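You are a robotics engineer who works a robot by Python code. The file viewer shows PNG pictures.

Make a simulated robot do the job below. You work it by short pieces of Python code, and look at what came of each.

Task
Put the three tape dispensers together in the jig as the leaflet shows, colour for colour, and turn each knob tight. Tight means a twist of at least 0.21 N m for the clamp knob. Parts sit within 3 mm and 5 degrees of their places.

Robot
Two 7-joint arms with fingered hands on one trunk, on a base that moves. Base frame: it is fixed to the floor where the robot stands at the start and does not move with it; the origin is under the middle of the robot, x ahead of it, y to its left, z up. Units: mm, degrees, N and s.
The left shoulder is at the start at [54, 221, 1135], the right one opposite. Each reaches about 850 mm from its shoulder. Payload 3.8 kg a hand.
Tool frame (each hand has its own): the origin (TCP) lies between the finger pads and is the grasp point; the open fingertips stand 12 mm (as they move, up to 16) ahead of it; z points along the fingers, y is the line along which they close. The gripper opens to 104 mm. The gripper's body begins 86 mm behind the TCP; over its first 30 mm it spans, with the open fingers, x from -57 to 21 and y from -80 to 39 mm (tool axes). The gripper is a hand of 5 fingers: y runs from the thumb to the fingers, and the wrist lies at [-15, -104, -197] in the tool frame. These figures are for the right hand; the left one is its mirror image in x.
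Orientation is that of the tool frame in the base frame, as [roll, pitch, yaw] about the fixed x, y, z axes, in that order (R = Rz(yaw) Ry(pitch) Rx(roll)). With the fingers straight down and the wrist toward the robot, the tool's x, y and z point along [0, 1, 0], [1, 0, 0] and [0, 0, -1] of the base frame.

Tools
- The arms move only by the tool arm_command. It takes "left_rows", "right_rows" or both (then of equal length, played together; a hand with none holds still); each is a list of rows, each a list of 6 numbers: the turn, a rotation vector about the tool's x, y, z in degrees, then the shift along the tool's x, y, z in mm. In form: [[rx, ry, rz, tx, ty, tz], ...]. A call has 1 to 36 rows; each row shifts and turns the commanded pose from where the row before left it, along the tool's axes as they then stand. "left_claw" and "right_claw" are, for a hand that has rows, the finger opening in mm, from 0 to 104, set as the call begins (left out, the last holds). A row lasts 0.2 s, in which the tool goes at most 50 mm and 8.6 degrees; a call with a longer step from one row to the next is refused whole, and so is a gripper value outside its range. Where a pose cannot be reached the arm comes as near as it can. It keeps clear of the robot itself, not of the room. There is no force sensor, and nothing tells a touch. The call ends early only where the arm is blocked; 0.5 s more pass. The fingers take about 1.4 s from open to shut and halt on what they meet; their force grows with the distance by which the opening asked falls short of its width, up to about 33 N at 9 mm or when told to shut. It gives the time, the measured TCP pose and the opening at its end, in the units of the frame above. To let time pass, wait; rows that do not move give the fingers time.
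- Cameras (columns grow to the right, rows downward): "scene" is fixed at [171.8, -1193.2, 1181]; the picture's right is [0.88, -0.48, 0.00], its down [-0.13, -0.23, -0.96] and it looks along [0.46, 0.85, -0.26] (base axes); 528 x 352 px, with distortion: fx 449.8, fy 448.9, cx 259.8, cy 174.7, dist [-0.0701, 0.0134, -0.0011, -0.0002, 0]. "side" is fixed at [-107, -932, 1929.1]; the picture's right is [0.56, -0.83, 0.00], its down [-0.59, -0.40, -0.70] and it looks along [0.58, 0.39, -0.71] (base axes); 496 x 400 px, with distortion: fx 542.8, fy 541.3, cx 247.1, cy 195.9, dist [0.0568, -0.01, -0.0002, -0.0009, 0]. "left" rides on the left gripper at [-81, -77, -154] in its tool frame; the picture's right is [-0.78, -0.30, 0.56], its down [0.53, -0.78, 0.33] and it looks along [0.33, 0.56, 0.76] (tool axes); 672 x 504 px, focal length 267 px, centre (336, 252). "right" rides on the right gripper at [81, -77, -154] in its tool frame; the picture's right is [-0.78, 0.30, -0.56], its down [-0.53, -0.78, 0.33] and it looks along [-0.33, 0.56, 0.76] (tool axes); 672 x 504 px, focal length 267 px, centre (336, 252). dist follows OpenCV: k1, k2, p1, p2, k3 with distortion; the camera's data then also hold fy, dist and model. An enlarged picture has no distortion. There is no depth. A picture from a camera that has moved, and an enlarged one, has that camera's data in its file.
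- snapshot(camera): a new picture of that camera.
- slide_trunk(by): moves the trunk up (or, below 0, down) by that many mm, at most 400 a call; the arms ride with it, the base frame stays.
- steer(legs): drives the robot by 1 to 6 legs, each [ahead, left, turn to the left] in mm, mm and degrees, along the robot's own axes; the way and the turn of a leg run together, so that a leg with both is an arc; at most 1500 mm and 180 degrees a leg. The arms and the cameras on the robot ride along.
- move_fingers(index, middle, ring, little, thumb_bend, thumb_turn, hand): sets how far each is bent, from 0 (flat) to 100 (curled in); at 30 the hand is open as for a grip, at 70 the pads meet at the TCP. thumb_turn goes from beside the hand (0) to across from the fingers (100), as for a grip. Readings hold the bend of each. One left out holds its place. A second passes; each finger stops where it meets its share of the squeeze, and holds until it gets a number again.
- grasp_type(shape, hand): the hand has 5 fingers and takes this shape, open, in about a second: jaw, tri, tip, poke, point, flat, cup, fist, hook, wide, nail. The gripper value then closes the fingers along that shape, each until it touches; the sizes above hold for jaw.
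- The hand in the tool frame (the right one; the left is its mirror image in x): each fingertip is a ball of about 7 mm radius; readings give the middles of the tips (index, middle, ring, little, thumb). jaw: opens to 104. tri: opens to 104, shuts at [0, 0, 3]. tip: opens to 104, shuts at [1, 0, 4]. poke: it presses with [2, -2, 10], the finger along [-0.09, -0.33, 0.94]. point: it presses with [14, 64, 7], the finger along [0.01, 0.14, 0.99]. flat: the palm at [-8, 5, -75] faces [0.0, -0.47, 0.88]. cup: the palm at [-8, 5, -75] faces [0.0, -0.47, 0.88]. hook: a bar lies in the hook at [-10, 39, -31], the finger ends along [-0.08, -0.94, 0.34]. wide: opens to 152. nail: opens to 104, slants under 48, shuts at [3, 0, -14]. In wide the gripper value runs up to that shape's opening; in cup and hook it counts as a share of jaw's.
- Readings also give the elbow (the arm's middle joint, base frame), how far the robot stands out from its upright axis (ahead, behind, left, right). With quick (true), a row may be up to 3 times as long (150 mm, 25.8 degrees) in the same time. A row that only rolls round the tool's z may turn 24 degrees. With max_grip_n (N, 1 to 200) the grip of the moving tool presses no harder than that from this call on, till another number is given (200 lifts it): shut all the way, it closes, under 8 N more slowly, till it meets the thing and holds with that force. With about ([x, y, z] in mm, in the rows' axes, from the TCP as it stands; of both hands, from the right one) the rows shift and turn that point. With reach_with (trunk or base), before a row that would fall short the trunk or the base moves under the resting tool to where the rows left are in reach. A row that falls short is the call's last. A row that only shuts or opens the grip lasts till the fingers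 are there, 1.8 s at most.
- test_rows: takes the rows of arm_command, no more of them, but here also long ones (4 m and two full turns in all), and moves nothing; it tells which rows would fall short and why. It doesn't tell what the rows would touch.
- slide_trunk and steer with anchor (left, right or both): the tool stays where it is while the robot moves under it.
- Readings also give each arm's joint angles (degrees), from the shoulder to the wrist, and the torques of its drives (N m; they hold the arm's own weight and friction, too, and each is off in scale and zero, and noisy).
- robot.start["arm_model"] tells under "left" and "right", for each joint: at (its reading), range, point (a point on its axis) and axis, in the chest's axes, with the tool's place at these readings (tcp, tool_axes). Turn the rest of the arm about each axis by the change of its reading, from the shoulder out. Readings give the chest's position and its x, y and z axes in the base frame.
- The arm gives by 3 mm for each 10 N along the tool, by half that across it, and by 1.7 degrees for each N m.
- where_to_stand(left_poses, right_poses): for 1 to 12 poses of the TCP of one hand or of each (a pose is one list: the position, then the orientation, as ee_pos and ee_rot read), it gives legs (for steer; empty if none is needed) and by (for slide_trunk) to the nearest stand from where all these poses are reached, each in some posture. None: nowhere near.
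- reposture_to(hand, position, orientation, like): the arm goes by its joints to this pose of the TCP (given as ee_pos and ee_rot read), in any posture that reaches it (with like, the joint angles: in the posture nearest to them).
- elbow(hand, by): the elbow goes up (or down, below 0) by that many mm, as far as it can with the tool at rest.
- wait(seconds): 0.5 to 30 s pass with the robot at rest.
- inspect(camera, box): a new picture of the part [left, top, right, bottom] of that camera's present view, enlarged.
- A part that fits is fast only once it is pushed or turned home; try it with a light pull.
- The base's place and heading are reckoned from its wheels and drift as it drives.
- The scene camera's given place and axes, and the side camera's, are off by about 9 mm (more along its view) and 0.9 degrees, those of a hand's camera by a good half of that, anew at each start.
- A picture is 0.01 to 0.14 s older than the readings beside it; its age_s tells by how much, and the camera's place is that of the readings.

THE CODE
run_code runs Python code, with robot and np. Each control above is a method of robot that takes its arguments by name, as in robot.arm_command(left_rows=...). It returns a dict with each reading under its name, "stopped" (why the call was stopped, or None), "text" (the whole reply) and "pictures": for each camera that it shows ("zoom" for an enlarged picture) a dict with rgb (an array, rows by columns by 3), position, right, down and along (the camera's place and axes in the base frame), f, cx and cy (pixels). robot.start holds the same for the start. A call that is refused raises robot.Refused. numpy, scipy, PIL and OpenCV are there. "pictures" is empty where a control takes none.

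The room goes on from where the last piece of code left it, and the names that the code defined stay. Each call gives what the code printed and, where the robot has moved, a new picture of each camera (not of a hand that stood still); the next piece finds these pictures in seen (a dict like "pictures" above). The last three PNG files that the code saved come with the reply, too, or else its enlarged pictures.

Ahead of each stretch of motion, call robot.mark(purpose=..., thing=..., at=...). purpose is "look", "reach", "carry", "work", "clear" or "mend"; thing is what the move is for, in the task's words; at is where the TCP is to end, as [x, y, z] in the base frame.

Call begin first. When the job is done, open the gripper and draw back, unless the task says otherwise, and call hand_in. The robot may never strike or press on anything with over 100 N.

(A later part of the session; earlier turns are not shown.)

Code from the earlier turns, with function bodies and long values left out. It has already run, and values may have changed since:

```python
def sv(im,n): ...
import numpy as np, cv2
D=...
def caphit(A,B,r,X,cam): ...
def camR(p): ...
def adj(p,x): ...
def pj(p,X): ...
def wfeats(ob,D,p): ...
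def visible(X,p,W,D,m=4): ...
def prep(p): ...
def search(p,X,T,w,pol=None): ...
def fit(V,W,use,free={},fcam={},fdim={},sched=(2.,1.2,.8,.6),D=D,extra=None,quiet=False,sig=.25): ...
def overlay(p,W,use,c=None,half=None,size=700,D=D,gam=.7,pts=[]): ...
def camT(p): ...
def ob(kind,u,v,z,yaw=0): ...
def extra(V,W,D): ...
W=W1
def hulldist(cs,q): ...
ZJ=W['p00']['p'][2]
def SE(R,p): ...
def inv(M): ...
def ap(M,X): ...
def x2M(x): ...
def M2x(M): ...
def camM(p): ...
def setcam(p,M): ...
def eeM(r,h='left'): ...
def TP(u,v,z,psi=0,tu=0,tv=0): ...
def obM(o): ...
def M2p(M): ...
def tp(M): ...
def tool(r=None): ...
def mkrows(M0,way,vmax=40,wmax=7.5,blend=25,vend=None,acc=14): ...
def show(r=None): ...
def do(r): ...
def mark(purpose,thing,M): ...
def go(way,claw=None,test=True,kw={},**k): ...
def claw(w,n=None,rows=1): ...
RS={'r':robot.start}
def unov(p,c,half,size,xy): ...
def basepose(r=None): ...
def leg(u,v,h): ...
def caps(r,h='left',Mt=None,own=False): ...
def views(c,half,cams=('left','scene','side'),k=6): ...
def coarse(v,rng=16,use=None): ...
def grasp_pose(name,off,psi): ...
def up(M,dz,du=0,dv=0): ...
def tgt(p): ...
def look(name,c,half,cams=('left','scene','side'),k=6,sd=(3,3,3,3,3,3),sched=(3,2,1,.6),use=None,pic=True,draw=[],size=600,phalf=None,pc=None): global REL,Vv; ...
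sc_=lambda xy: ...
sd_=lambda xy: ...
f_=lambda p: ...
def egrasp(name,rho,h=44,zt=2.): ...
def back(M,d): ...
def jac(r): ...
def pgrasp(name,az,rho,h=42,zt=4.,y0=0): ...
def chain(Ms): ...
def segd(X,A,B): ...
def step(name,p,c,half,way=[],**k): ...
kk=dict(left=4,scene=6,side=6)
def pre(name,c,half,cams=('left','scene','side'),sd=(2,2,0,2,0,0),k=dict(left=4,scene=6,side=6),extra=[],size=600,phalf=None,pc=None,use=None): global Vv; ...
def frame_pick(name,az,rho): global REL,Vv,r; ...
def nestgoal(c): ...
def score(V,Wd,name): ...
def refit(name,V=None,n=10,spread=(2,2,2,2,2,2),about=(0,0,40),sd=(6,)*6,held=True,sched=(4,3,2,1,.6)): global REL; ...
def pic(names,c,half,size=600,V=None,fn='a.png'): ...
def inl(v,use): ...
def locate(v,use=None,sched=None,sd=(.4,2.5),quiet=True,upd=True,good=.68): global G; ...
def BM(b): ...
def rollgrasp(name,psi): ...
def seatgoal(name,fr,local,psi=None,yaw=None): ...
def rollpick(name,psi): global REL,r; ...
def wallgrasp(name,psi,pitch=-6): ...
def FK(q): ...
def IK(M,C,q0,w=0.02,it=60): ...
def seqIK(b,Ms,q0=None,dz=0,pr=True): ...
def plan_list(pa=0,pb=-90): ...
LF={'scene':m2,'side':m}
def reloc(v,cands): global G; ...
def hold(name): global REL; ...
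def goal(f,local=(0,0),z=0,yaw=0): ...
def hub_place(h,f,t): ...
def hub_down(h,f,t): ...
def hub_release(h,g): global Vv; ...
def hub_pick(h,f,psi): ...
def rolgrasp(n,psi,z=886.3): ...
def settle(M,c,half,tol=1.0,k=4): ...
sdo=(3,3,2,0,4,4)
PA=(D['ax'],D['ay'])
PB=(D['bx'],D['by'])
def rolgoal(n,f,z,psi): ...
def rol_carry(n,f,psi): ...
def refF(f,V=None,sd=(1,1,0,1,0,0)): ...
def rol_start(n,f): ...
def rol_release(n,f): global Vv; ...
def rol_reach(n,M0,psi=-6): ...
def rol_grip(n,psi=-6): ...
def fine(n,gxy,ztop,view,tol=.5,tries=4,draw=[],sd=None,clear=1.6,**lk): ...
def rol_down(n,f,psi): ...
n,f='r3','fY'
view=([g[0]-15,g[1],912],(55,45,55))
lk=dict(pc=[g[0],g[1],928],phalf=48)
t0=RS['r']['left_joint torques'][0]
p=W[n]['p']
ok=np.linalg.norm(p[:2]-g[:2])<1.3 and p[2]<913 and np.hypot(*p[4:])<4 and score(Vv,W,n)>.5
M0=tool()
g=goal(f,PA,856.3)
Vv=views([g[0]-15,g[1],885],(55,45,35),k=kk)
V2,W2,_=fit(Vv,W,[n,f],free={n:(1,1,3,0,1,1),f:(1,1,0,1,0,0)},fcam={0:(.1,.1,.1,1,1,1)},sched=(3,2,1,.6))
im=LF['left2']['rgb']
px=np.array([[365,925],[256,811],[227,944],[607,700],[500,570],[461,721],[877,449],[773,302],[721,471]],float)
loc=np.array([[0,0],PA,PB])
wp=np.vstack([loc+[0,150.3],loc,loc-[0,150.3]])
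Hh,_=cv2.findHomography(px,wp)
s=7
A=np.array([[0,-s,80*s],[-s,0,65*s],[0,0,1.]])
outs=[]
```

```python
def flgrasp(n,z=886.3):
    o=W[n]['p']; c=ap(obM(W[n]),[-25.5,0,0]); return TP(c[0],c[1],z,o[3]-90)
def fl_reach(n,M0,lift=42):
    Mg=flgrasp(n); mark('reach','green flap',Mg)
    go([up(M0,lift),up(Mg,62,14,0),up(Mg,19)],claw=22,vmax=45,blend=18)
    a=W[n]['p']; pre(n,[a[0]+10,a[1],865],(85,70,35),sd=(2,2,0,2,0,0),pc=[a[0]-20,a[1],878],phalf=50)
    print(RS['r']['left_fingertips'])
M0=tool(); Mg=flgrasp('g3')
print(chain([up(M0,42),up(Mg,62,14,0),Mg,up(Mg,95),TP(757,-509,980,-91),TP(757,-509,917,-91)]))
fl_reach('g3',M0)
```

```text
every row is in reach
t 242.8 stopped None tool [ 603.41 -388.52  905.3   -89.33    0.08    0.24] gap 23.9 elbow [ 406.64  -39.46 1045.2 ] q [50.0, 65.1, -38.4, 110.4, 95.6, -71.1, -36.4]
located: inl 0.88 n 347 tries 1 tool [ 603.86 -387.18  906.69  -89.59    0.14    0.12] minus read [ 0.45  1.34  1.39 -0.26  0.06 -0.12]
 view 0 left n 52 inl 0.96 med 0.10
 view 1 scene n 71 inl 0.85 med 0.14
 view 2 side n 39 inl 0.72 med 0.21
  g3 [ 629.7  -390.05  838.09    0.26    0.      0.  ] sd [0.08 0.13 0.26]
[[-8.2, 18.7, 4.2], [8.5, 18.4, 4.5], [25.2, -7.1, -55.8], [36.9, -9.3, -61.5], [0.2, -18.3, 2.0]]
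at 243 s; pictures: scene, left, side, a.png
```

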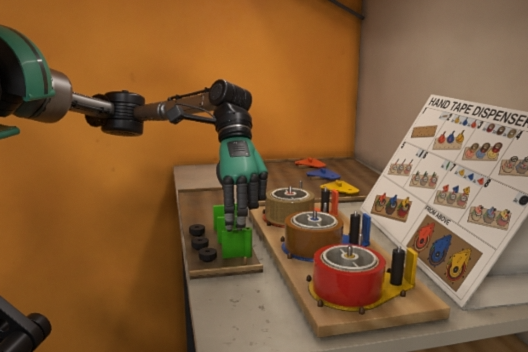

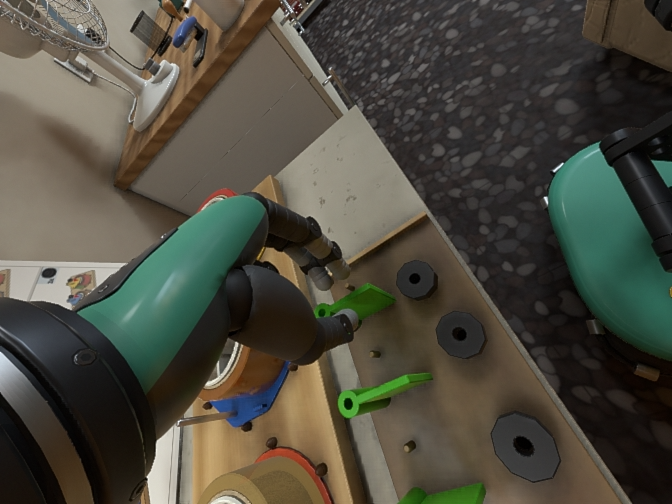

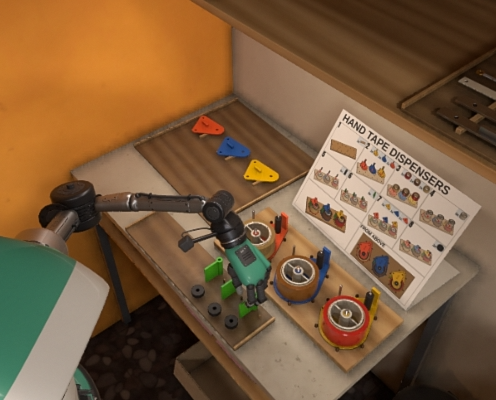

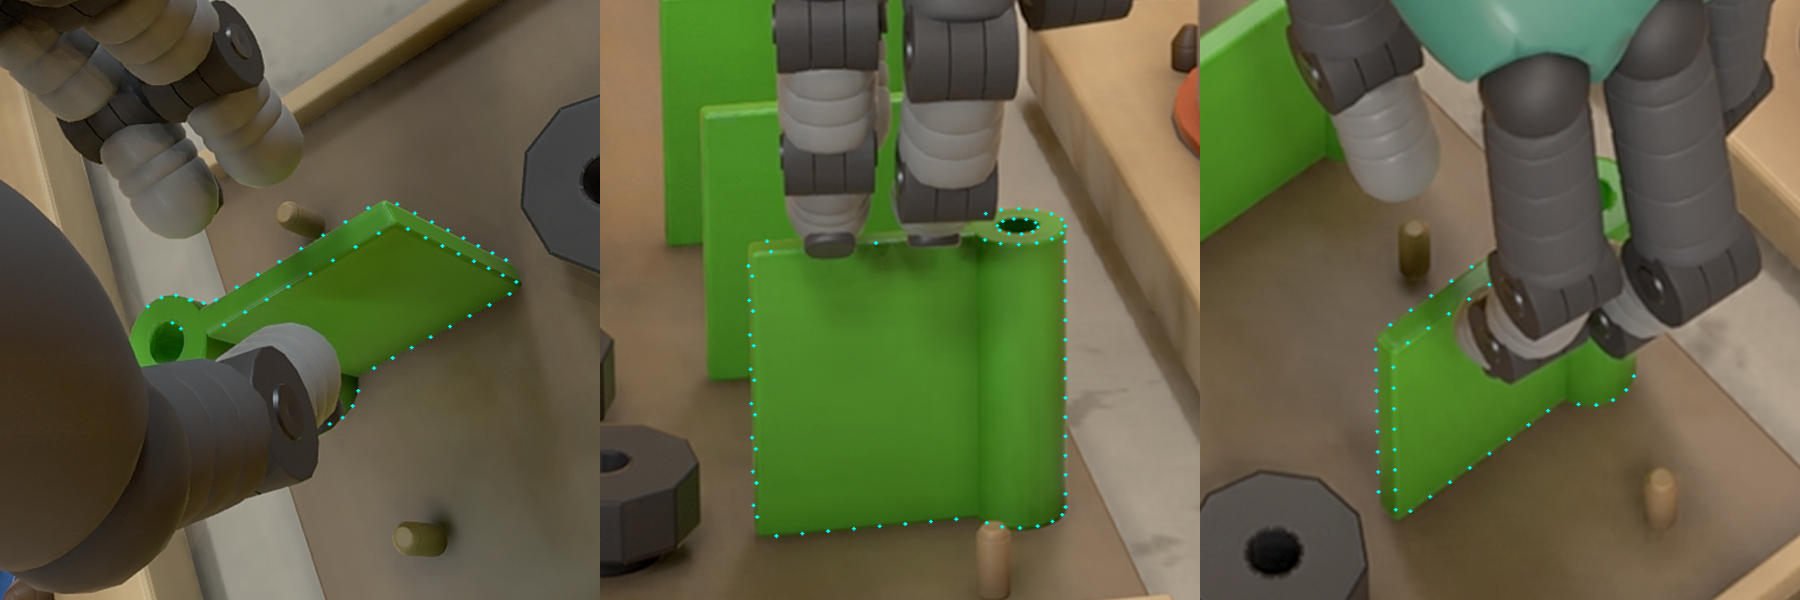

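```python
sdf=(3,3,2,3,4,4)
def fl_grip(n):
    Mg=flgrasp(n); a=W[n]['p'].copy()
    go([up(Mg,11),Mg],vmax=10,acc=5,blend=3)
    settle(Mg,[a[0]+10,a[1]+20,865],(95,100,35),tol=1.6)
    claw(0,8); hold(n)
    look(n,[a[0]+10,a[1],865],(85,70,35),k=kk,sd=sdf,pc=[a[0]-20,a[1],872],phalf=45); s=score(Vv,W,n); print(s,RS['r']['left_fingertips'])
    assert s>.5
fl_grip('g3'); a=W['g3']['p'].copy()
mark('carry','green flap',tgt(goal('fY',PB,869)))
go([up(tool(),20)],vmax=12,acc=5)
look('g3',[a[0]+10,a[1],875],(85,70,42),k=kk,sd=sdf,pc=[a[0]-20,a[1],887],phalf=45); print(score(Vv,W,'g3'),RS['r']['left_fingertips'])
```

```text
t 243.9 stopped None tool [ 603.98 -391.99  888.91  -89.59    0.14    0.12] gap 23.9 elbow [ 411.19  -37.41 1043.32] q [49.1, 64.3, -40.6, 109.6, 94.2, -68.8, -37.2]
located: inl 0.88 n 476 tries 1 tool [ 603.8  -391.41  888.27  -89.55    0.11    0.22] minus read [-0.18  0.57 -0.64  0.04 -0.03  0.1 ]
off [ 0.4   1.25 -1.97]
t 245.4 stopped None tool [ 603.9  -391.39  888.57  -89.55    0.11    0.22] gap 4.0 elbow [ 407.36  -35.04 1043.85] q [49.1, 64.4, -40.6, 109.6, 94.2, -68.8, -37.2]
located: inl 0.88 n 300 tries 1 tool [ 603.66 -391.83  887.7   -89.56    0.1     0.12] minus read [-0.23 -0.45 -0.87 -0.01 -0.01 -0.1 ]
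 view 0 left n 39 inl 0.95 med 0.17
 view 1 scene n 67 inl 0.85 med 0.10
 view 2 side n 28 inl 0.61 med 0.25
  g3 [ 629.74 -389.44  838.31    1.59   -1.7    -0.17] sd [0.14 0.2  0.12 0.34 0.24 0.25]
moved in hand [-1.7  -0.05  1.35  0.19  1.06  1.06]
0.7058043144018867 [[-8.1, 5.6, 2.7], [9.3, 4.7, 4.8], [25.2, -7.1, -55.8], [35.4, -7.9, -61.9], [-0.1, -12.2, 2.6]]
t 246.6 stopped None tool [ 604.26 -389.93  906.89  -89.56    0.1     0.12] gap 2.4 elbow [ 410.46  -39.4  1047.82] q [51.0, 64.4, -39.5, 110.0, 95.2, -71.1, -35.9]
located: inl 0.84 n 335 tries 1 tool [ 604.65 -391.2   907.61  -89.53    0.2     0.08] minus read [ 0.39 -1.27  0.71  0.04  0.1  -0.04]
 view 0 left n 42 inl 0.93 med 0.18
 view 1 scene n 69 inl 0.93 med 0.05
 view 2 side n 29 inl 0.55 med 0.33
  g3 [ 629.96 -386.98  858.09    5.02   -0.15    0.7 ] sd [0.13 0.19 0.13 0.34 0.25 0.24]
moved in hand [ 1.5   0.84  3.4  -0.74  1.75 -0.1 ]
0.704198020804559 [[-8.1, 5.6, 2.7], [9.3, 4.7, 4.8], [24.9, -5.9, -64.0], [35.6, -6.1, -69.9], [-0.2, -10.9, 3.7]]
at 247 s; pictures: scene, left, side, a.png
```

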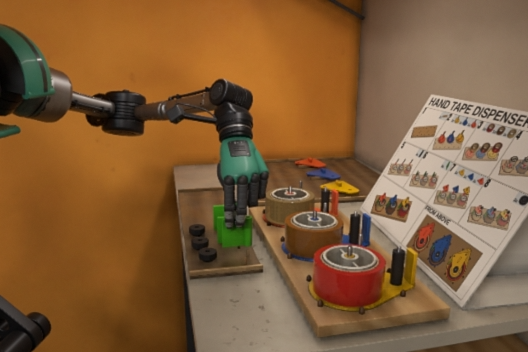

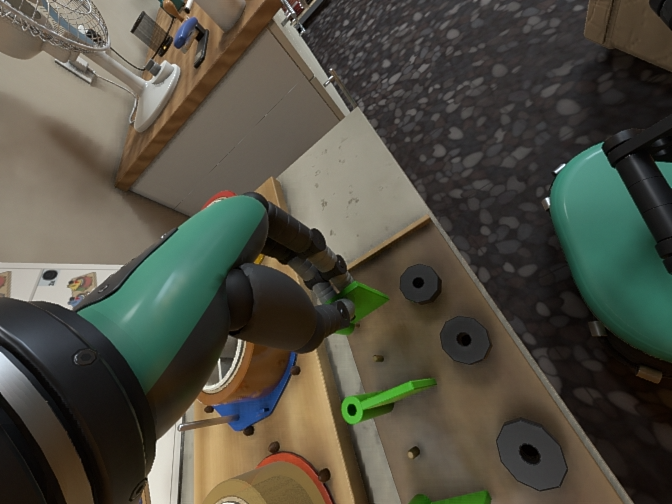

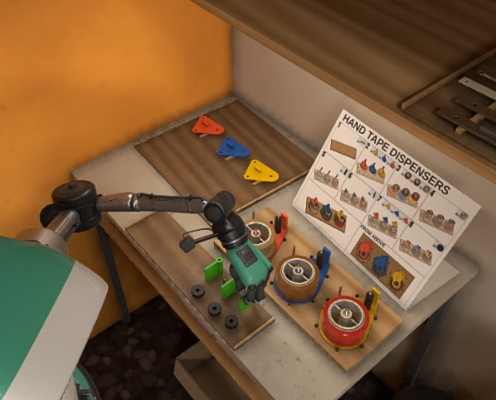

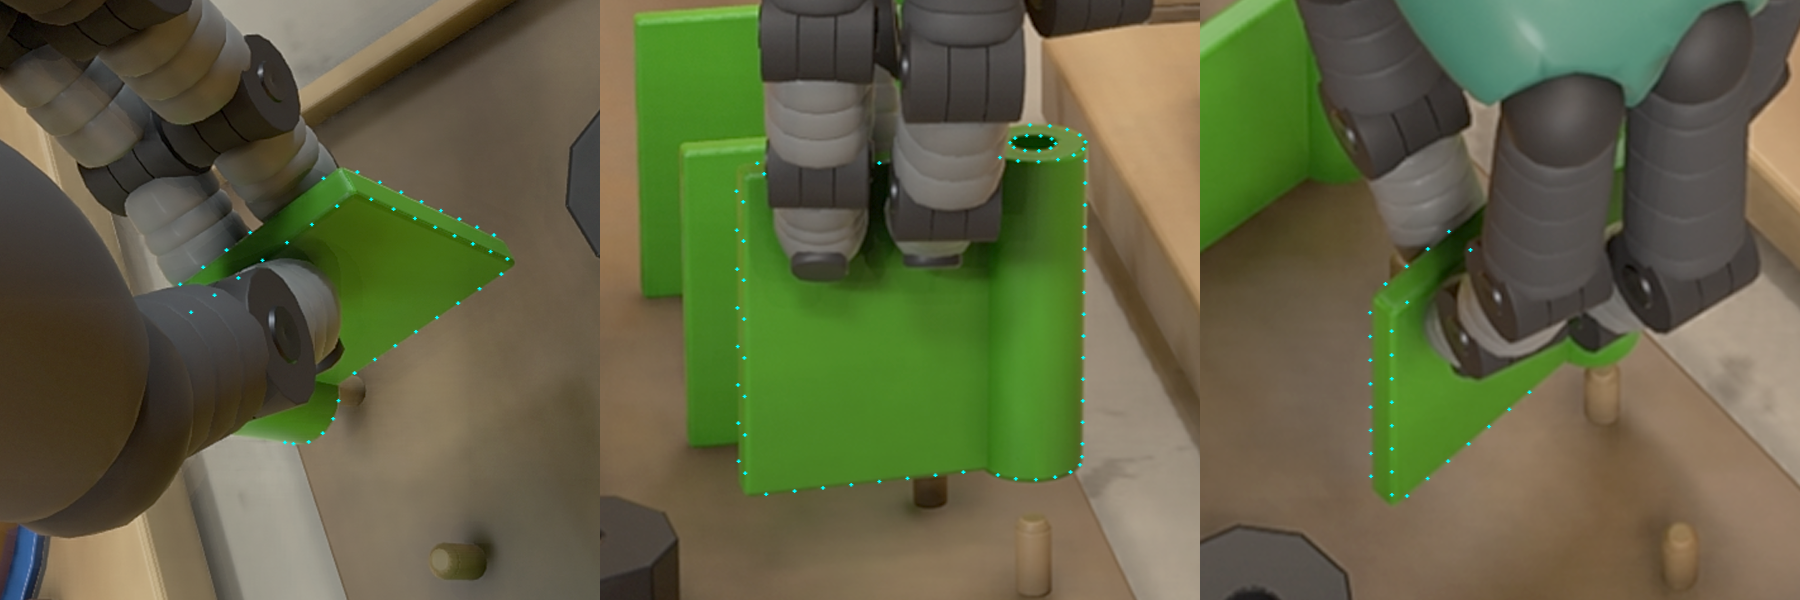

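```python
def fl_view(g,z=912): return ([g[0]-12,g[1]-12,z],(62,55,55)),dict(pc=[g[0]-15,g[1],z+16],phalf=52)
def fl_carry(n,f):
    p=W[n]['p'].copy(); g=goal(f,PB,919.5,.5)
    w1=p.copy(); w1[2]=932; w1[4:]=0
    w2=g.copy(); w2[2]=938
    view,lk=fl_view(g)
    step(n,g,*view,way=[tgt(w1),tgt(w2)],vmax=42,blend=20,k=kk,sd=sdf,draw=[f],**lk)
    print(RS['r']['left_fingertips'],score(Vv,W,n))
fl_carry('g3','fY')
```

```text
t 249.0 stopped None tool [ 757.46 -512.9   968.85  -95.52   -0.14   -0.62] gap 2.1 elbow [ 507.1  -240.12 1088.34] q [84.1, 23.9, -48.4, 50.5, 86.8, -86.0, -56.0]
located: inl 0.67 n 415 tries 9 tool [ 757.4  -511.44  968.3   -95.4    -0.05   -0.26] minus read [-0.06  1.46 -0.55  0.13  0.09  0.37]
 view 0 left n 41 inl 0.95 med 0.11
 view 1 scene n 59 inl 0.78 med 0.11
 view 2 side n 32 inl 0.81 med 0.12
  g3 [ 783.67 -509.76  918.93   -0.76    0.06    0.28] sd [0.14 0.16 0.14 0.29 0.22 0.26]
moved in hand [ 0.4  -0.12  0.1   0.38  0.31  0.02]
arm: asked [ 152.88 -120.04   61.08   -5.63    0.09   -0.73] error [-0.12 -0.21 -0.39 -0.24 -0.34  0.4 ]
part error [-0.08 -0.31 -0.57 -0.14  0.06  0.28]
torques [17.49, 0.72, 6.18, 3.77, 0.56, 0.41, -0.07]
[[-8.1, 5.6, 2.7], [9.3, 4.7, 4.8], [25.0, -4.8, -64.7], [35.7, -5.9, -71.3], [-0.2, -10.9, 3.7]] 0.736306540688618
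at 249 s; pictures: scene, left, side, a.png
```

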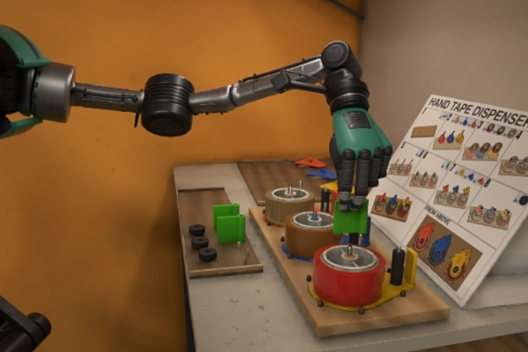

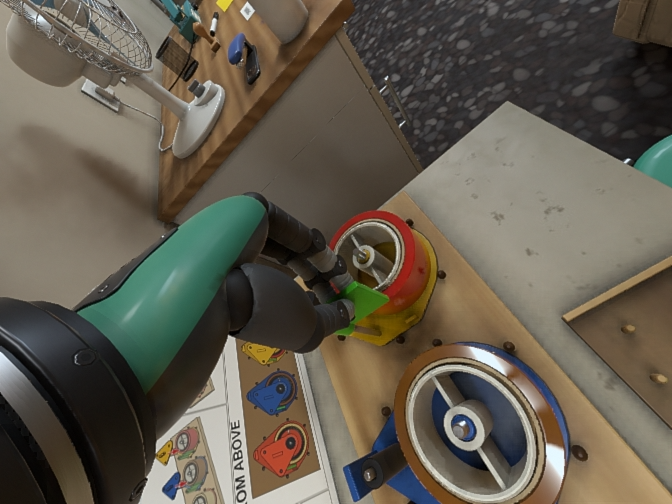

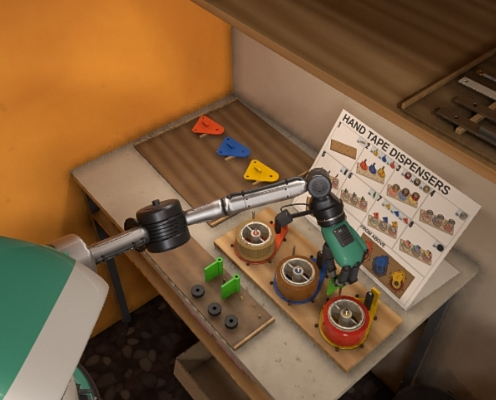

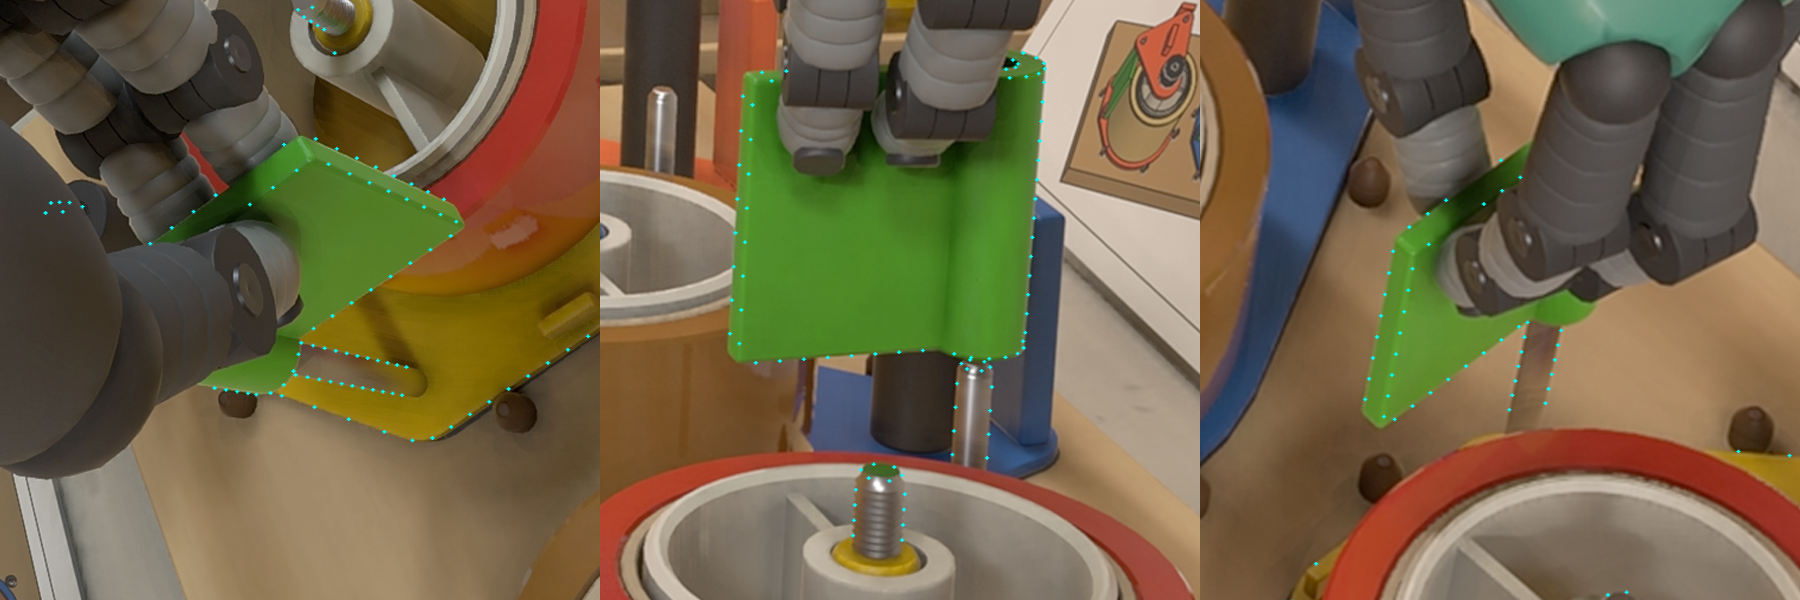

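```python
def fine(n,gxy,ztop,view,tol=.7,tries=4,draw=[],sd=None,clear=1.8,**lk):
    """translate only: bring the held part's origin over gxy, just above ztop"""
    for i in range(tries+1):
        p=W[n]['p']; d=np.array(gxy)-p[:2]; e=np.linalg.norm(d); print('  gap %.2f off'%(p[2]-ztop),d,'tilt',p[4:])
        if (e<tol and p[2]-ztop<clear+2) or (e<.5 and p[2]-ztop<5): return True
        if i==tries: return False
        dz=min(0,ztop+clear-p[2])*(.65 if i==0 else 1)
        go([up(tool(),dz,*(d*(.75 if i==0 and e>1.3 else 1)))],vmax=5,acc=3)
        look(n,*view,k=kk,sd=sd or sdo,draw=draw,**lk)
def fl_start(n,f,t):
    V2,W2,_=fit(Vv,W,[f,t],free={f:(1,1,0,1,0,0),t:(1,1,0,0,0,0)},sched=(1.5,1,.6)); W[f]=W2[f]; W[t]=W2[t]
    g=goal(f,PB,0); view,lk=fl_view(g)
    assert fine(n,g[:2],ZJ+D['pin_h']+.3,view,draw=[f],sd=sdf,**lk)
    p=W[n]['p']; d=g[:2]-p[:2]; t0=RS['r']['left_joint torques'][0]
    go([up(tool(),910.8-p[2],*(d*.6))],vmax=3,acc=2)
    look(n,*view,k=kk,sd=sdf,draw=[f],**lk)
    p=W[n]['p']; ok=np.linalg.norm(p[:2]-g[:2])<1.3 and p[2]<913 and np.hypot(*p[4:])<4 and score(Vv,W,n)>.5
    print('ok',ok,p-g,'dtorque',RS['r']['left_joint torques'][0]-t0,score(Vv,W,n)); return ok
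def fl_down(n,f):
    g=goal(f,PB,0,.5); g[2]=918-(tool()[2,3]-W[n]['p'][2]); w=g.copy(); w[2]=905.5
    view,lk=fl_view(g,888); view=(view[0],(62,55,42))
    step(n,g,*view,way=[tgt(w)],vmax=10,acc=4,blend=2,k=kk,sd=(1.5,1.5,2,3,2,2),draw=[f],**lk)
    print(RS['r']['left_fingertips'],score(Vv,W,n))
if fl_start('g3','fY','tRed'): fl_down('g3','fY')
```

```text
view 0 left n 172 inl 0.65 med 0.16
 view 1 scene n 197 inl 0.63 med 0.22
 view 2 side n 225 inl 0.52 med 0.23
  fY [ 742.63 -563.24  853.16   -1.11    0.      0.  ] sd [0.06 0.08 0.08]
  tRed [ 743.09 -562.65  856.33    0.27    0.18   -0.21] sd [0.07 0.1 ]
  gap 4.09 off [0.07 0.36] tilt [0.06 0.28]
t 250.0 stopped None tool [ 756.71 -511.32  960.71  -95.4    -0.16   -0.35] gap 2.1 elbow [ 505.66 -236.92 1086.94] q [83.3, 24.1, -48.4, 50.9, 86.7, -85.4, -56.2]
located: inl 0.65 n 411 tries 9 tool [ 757.43 -511.16  961.55  -95.26   -0.14   -0.36] minus read [ 0.72  0.16  0.84  0.14  0.02 -0.02]
 view 0 left n 41 inl 0.90 med 0.15
 view 1 scene n 59 inl 0.80 med 0.15
 view 2 side n 34 inl 0.82 med 0.15
  g3 [ 783.79 -509.49  912.37   -0.68    0.02    0.17] sd [0.15 0.17 0.15 0.31 0.22 0.27]
moved in hand [ 0.05  0.   -0.06  0.    0.    0.14]
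ok True [  0.05  -0.09 912.37   0.43   0.02   0.17] dtorque 0.33999999999999986 0.696677594219446
t 251.9 stopped None tool [ 755.86 -510.62  917.86  -95.26   -0.14   -0.36] gap 1.0 elbow [ 504.9  -235.74 1063.9 ] q [78.8, 24.3, -48.3, 51.2, 85.8, -82.1, -58.5]
located: inl 0.68 n 312 tries 6 tool [ 756.57 -510.39  917.24  -95.17   -0.04   -0.4 ] minus read [ 0.71  0.23 -0.62  0.1   0.1  -0.04]
 view 0 left n 39 inl 0.85 med 0.07
 view 1 scene n 26 inl 0.85 med 0.19
 view 2 side n 20 inl 0.80 med 0.25
  g3 [ 783.91 -508.88  867.82   -2.11    0.61   -0.62] sd [0.21 0.21 0.21 0.36 0.28 0.33]
moved in hand [ 0.51 -0.75 -1.53  0.96 -0.28 -0.25]
arm: asked [ -0.2    0.08 -43.63   0.07  -0.02  -0.17] error [-0.67  0.7  -0.68  0.03  0.12  0.13]
part error [ 0.17  0.52 -1.   -1.5   0.61 -0.62]
torques [17.72, 0.12, 6.18, 3.41, 0.59, 0.37, -0.16]
[[-9.4, 6.2, 4.0], [9.3, 4.7, 4.8], [25.0, -3.9, -64.8], [35.7, -5.9, -71.3], [-0.2, -10.9, 3.7]] 0.6828864067736599
at 252 s; pictures: scene, left, side, a.png
```

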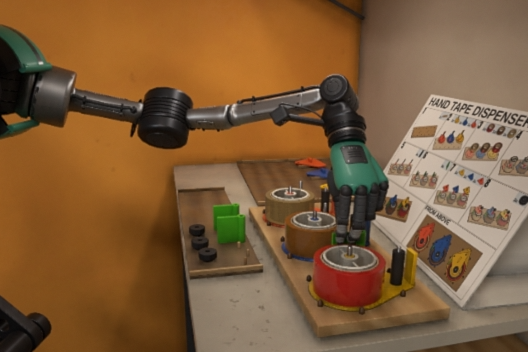

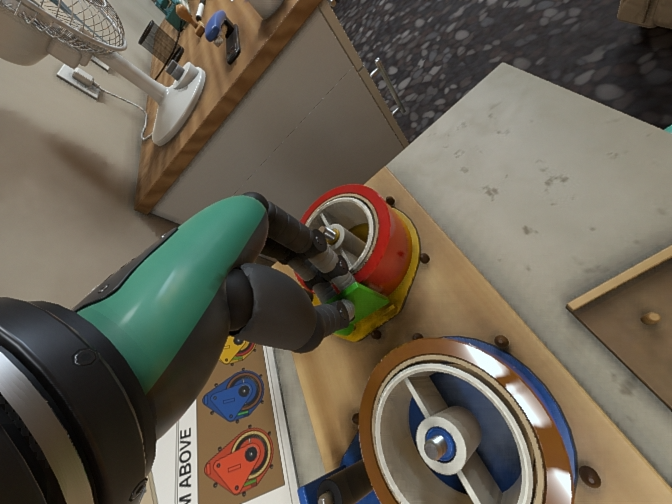

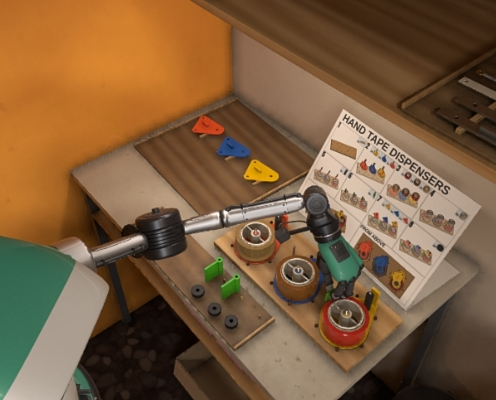

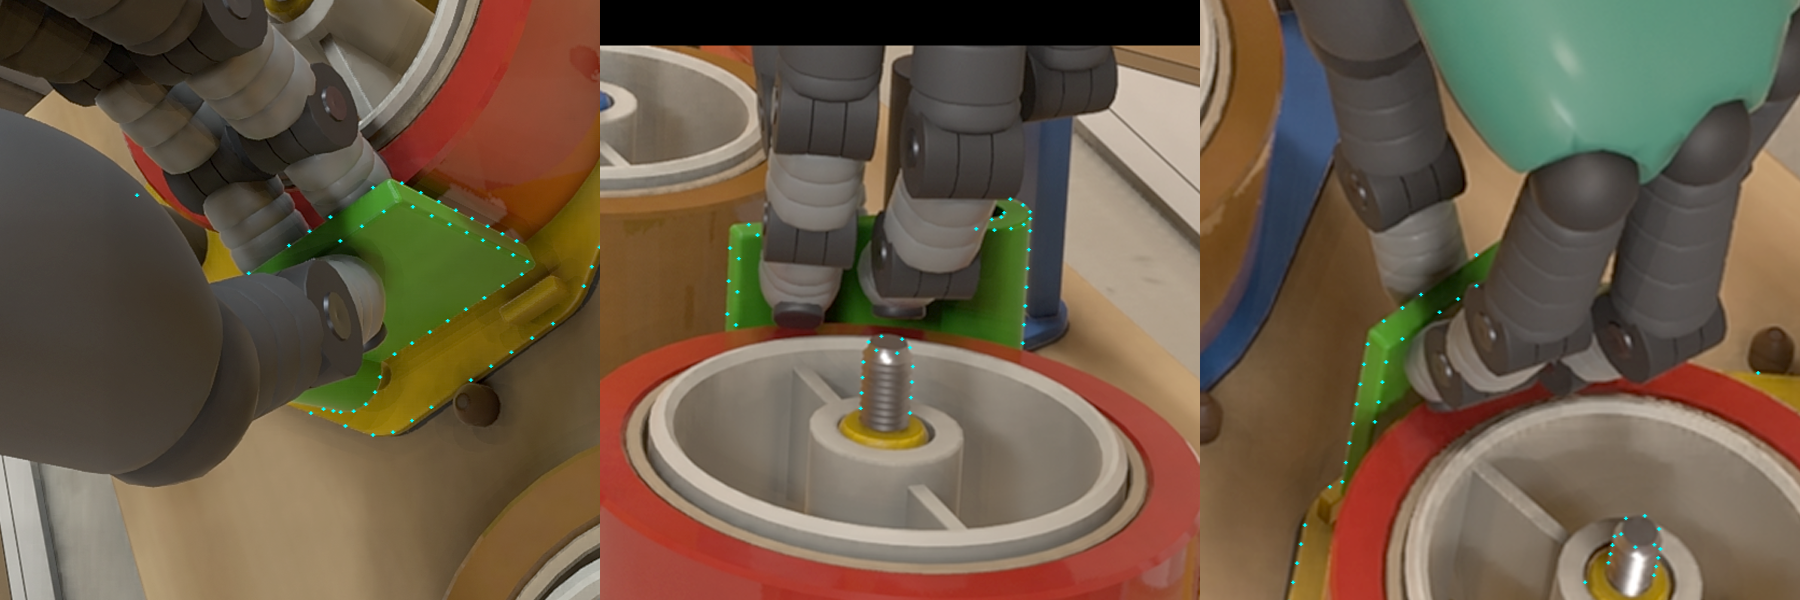

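```python
def fl_release(n,f):
    global Vv
    M0=tool(); mark('clear','green flap',up(M0,40))
    claw(13)
    g=goal(f,PB,856.1); W[n]['p']=g.copy(); view,lk=fl_view(g,885)
    Vv=views(view[0],(62,55,38),k=kk)
    V2,W2,_=fit(Vv,W,[n,f],free={n:(1,1,3,3,1,1),f:(1,1,0,1,0,0)},fcam={0:(.1,.1,.1,1,1,1)},sched=(3,2,1,.6)); W[n]=W2[n]; W[f]=W2[f]; s=score(V2,W,n); print(s)
    pic([n],[g[0]-18,g[1],885],48,V=V2,fn='b.png')
    assert abs(W[n]['p'][2]-856.1)<1.5 and s>.45
    return M0
M0=fl_release('g3','fY')
fl_reach('g2',M0)
```

```text
t 253.2 stopped None tool [ 756.65 -510.68  917.14  -95.17   -0.04   -0.4 ] gap 10.4 elbow [ 502.76 -236.85 1065.9 ] q [78.9, 24.3, -48.3, 51.1, 85.8, -82.1, -58.6]
 view 0 left n 82 inl 0.88 med 0.07
 view 1 scene n 86 inl 0.78 med 0.18
 view 2 side n 101 inl 0.86 med 0.18
  g3 [ 783.53 -509.29  856.05   -2.12   -0.22   -0.11] sd [0.28 0.26 0.24 0.37 0.3  0.35]
  fY [ 742.63 -563.13  853.16   -1.16    0.      0.  ] sd [0.1  0.13 0.11]
  cam 0 [-0.    0.01  0.03 -0.07  0.08 -0.44] sd [0.09 0.09 0.09 0.4  0.4  0.6 ]
0.6581228733797808
t 255.9 stopped None tool [ 603.31 -323.98  906.9   -89.36    0.21   -0.21] gap 21.9 elbow [ 375.59    0.49 1091.78] q [43.5, 77.7, -35.0, 111.3, 106.2, -66.8, -46.6]
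located: inl 0.88 n 408 tries 1 tool [ 603.38 -324.66  905.77  -89.62    0.19   -0.45] minus read [ 0.07 -0.69 -1.13 -0.26 -0.03 -0.24]
 view 0 left n 54 inl 0.98 med 0.12
 view 1 scene n 76 inl 0.84 med 0.15
 view 2 side n 42 inl 0.79 med 0.19
  g2 [ 629.57 -325.04  838.09    0.13    0.      0.  ] sd [0.08 0.12 0.25]
[[-9.2, 17.6, 4.0], [8.4, 18.6, 4.5], [25.1, -7.1, -55.8], [37.9, -8.5, -62.4], [0.6, -18.7, 2.5]]
at 256 s; pictures: scene, left, side, b.png, a.png
```

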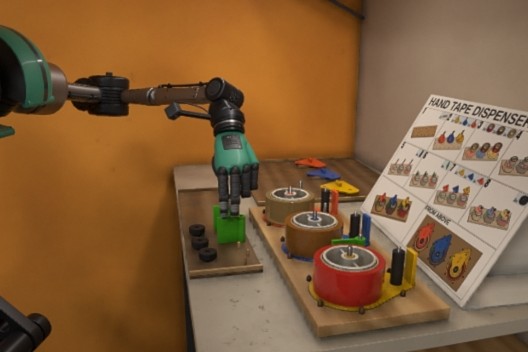

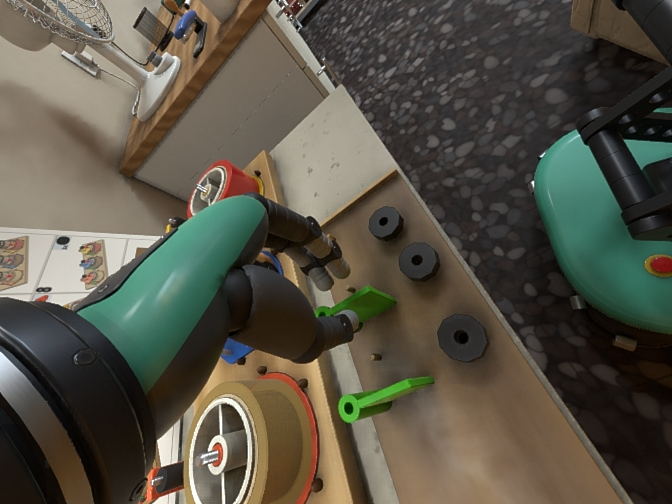

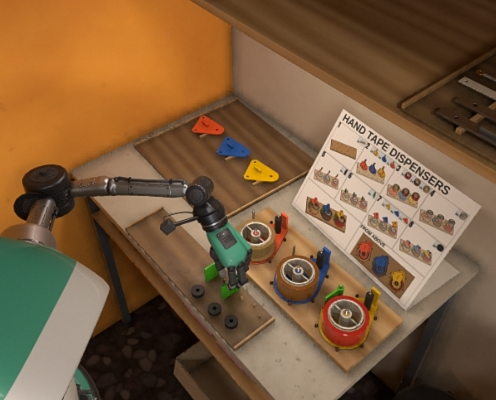

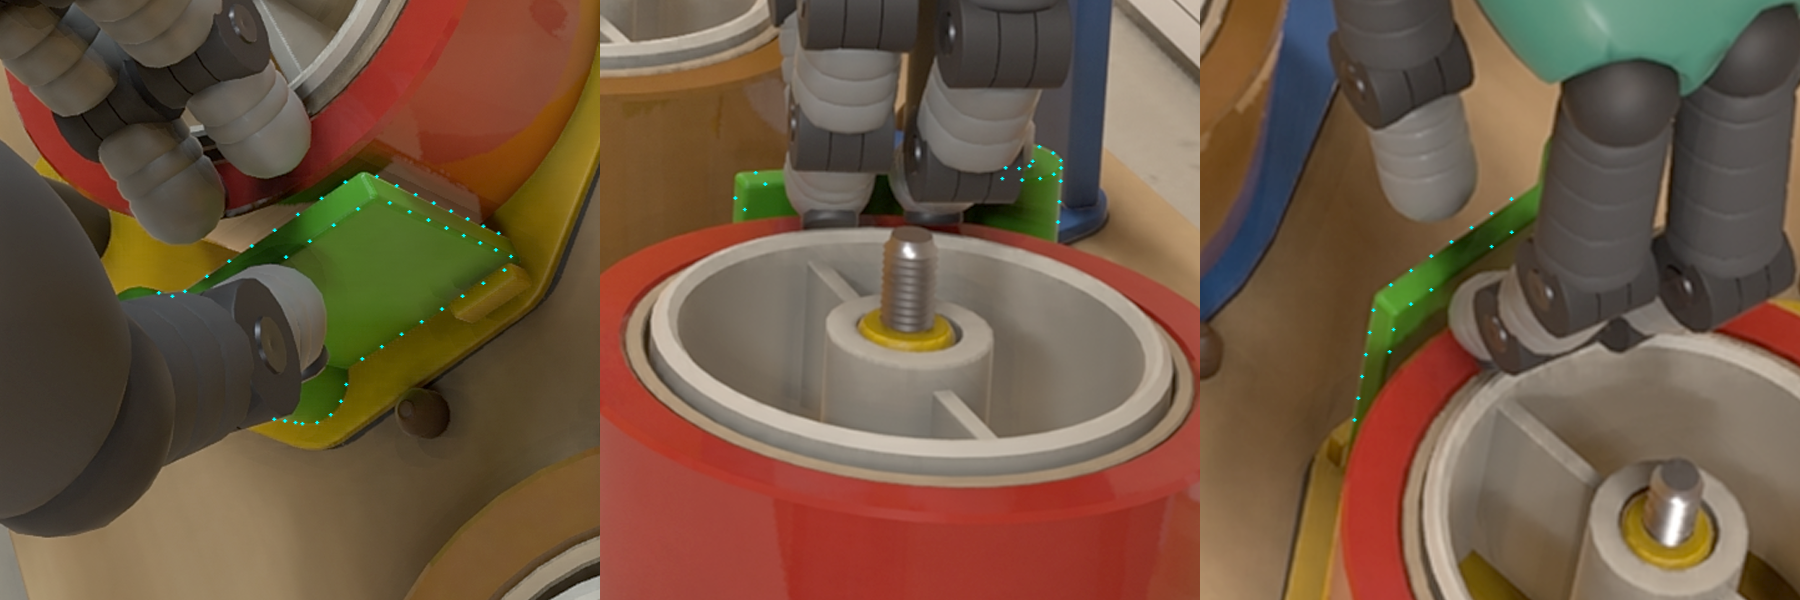

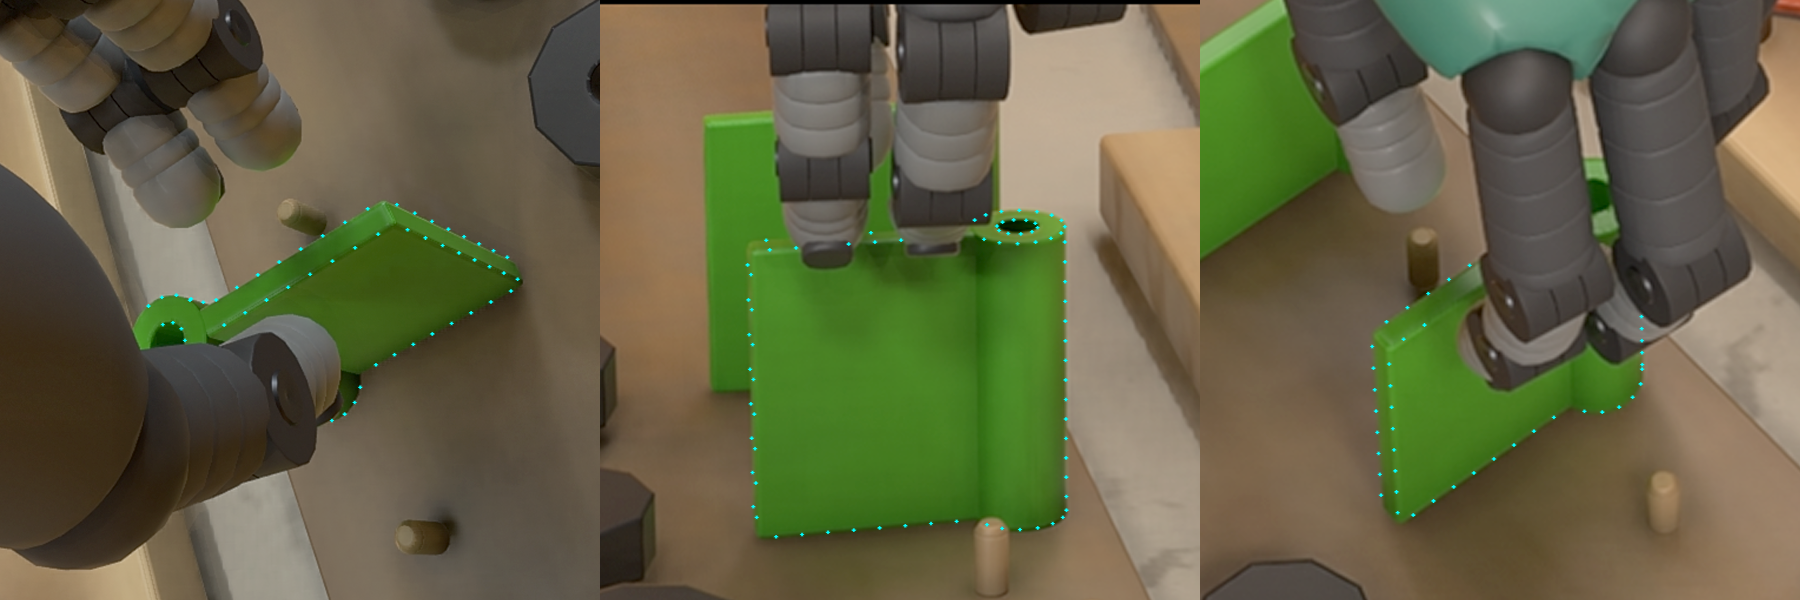

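```python
def flgrasp(n,z=886.8):
    o=W[n]['p']; c=ap(obM(W[n]),[-25.5,-1.2,0]); return TP(c[0],c[1],z,o[3]-90)
def fl_take(n,f):
    fl_grip(n); a=W[n]['p'].copy()
    mark('carry','green flap',tgt(goal(f,PB,869)))
    go([up(tool(),20)],vmax=12,acc=5)
    look(n,[a[0]+10,a[1],875],(85,70,42),k=kk,sd=sdf,pc=[a[0]-20,a[1],887],phalf=45); s=score(Vv,W,n); print(s,RS['r']['left_fingertips'])
    assert s>.5 and W[n]['p'][2]>853
    fl_carry(n,f)
fl_take('g2','fB')
```

```text
t 256.9 stopped None tool [ 605.69 -327.93  885.57  -89.92   -0.01    0.05] gap 21.9 elbow [ 376.76   -3.75 1073.75] q [42.1, 76.1, -35.9, 109.7, 105.3, -65.7, -48.3]
located: inl 0.85 n 543 tries 1 tool [ 606.   -326.52  887.05  -89.93   -0.15    0.03] minus read [ 0.31  1.41  1.48 -0.01 -0.14 -0.02]
off [-1.93  0.22 -0.25]
t 257.6 stopped None tool [ 605.96 -327.46  886.75  -89.93   -0.05    0.03] gap 21.9 elbow [ 373.94   -1.5  1081.78] q [41.9, 76.4, -35.9, 110.0, 105.3, -65.4, -48.2]
located: inl 0.86 n 514 tries 1 tool [ 604.63 -327.24  885.92  -89.93   -0.08    0.01] minus read [-1.34  0.23 -0.83 -0.   -0.03 -0.02]
off [-0.55  0.94  0.88]
t 258.9 stopped None tool [ 604.63 -327.24  886.02  -90.03   -0.18    0.01] gap 0.5 elbow [ 372.57   -1.15 1080.72] q [41.9, 76.4, -35.9, 110.0, 105.3, -65.5, -48.2]
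located: inl 0.90 n 359 tries 1 tool [ 604.19 -326.86  885.95  -89.97   -0.14   -0.02] minus read [-0.43  0.38 -0.07  0.07  0.04 -0.03]
 view 0 left n 43 inl 1.00 med 0.15
 view 1 scene n 66 inl 0.88 med 0.09
 view 2 side n 32 inl 0.69 med 0.25
  g2 [ 629.93 -324.68  838.61    1.13   -0.2    -0.53] sd [0.14 0.19 0.12 0.34 0.23 0.24]
moved in hand [-0.25 -0.5   0.93  0.77 -0.09  0.58]
0.7201943409495217 [[-8.8, 7.6, 3.7], [8.2, 5.5, 3.6], [25.1, -7.1, -55.8], [37.9, -8.5, -62.4], [-0.9, -11.3, 3.1]]
t 260.1 stopped None tool [ 602.96 -325.94  906.25  -89.87   -0.14   -0.02] gap 0.0 elbow [ 371.94    2.54 1082.86] q [43.6, 76.9, -34.6, 110.7, 106.3, -67.6, -46.7]
located: inl 0.87 n 421 tries 1 tool [ 604.1  -326.27  905.95  -90.     -0.18   -0.  ] minus read [ 1.14 -0.33 -0.3  -0.13 -0.04  0.02]
 view 0 left n 42 inl 0.71 med 0.10
 view 1 scene n 69 inl 0.91 med 0.06
 view 2 side n 34 inl 0.68 med 0.11
  g2 [ 627.54 -324.05  857.09    5.03   -0.98    2.63] sd [0.14 0.17 0.13 0.33 0.33 0.25]
moved in hand [-0.57  3.19  3.94 -2.3   0.13 -1.48]
0.6639324933946469 [[-8.4, 8.4, 4.1], [8.2, 5.4, 4.8], [24.7, -6.4, -63.5], [37.2, -5.9, -70.3], [-0.8, -7.8, 2.7]]
t 262.3 stopped None tool [ 754.52 -360.34  965.66  -93.77    0.75   -2.66] gap 0.0 elbow [ 481.19 -131.4  1063.36] q [74.4, 44.9, -40.5, 67.1, 91.4, -90.9, -59.6]
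located: inl 0.68 n 513 tries 7 tool [ 755.03 -359.74  966.    -93.53    0.84   -2.63] minus read [0.51 0.6  0.35 0.24 0.08 0.03]
 view 0 left n 43 inl 0.72 med 0.21
 view 1 scene n 64 inl 0.83 med 0.15
 view 2 side n 31 inl 0.84 med 0.20
  g2 [ 781.06 -357.7   918.31    1.85    1.12    0.46] sd [0.15 0.2  0.13 0.36 0.27 0.26]
moved in hand [0.94 0.39 0.34 0.27 0.41 0.  ]
arm: asked [151.5  -33.73  61.24  -3.72   0.81  -2.68] error [-0.57  0.26 -1.18  0.18  0.21  0.05]
part error [-0.35  0.92 -1.19  0.53  1.12  0.46]
torques [14.74, 3.27, 7.27, 3.24, 0.52, 0.4, -0.06]
[[-9.8, 7.8, 2.7], [8.6, 6.7, 5.1], [25.1, -4.5, -65.6], [37.2, -5.9, -70.3], [0.3, -7.9, 3.9]] 0.6293935788513925
at 262 s; pictures: scene, left, side, a.png
```

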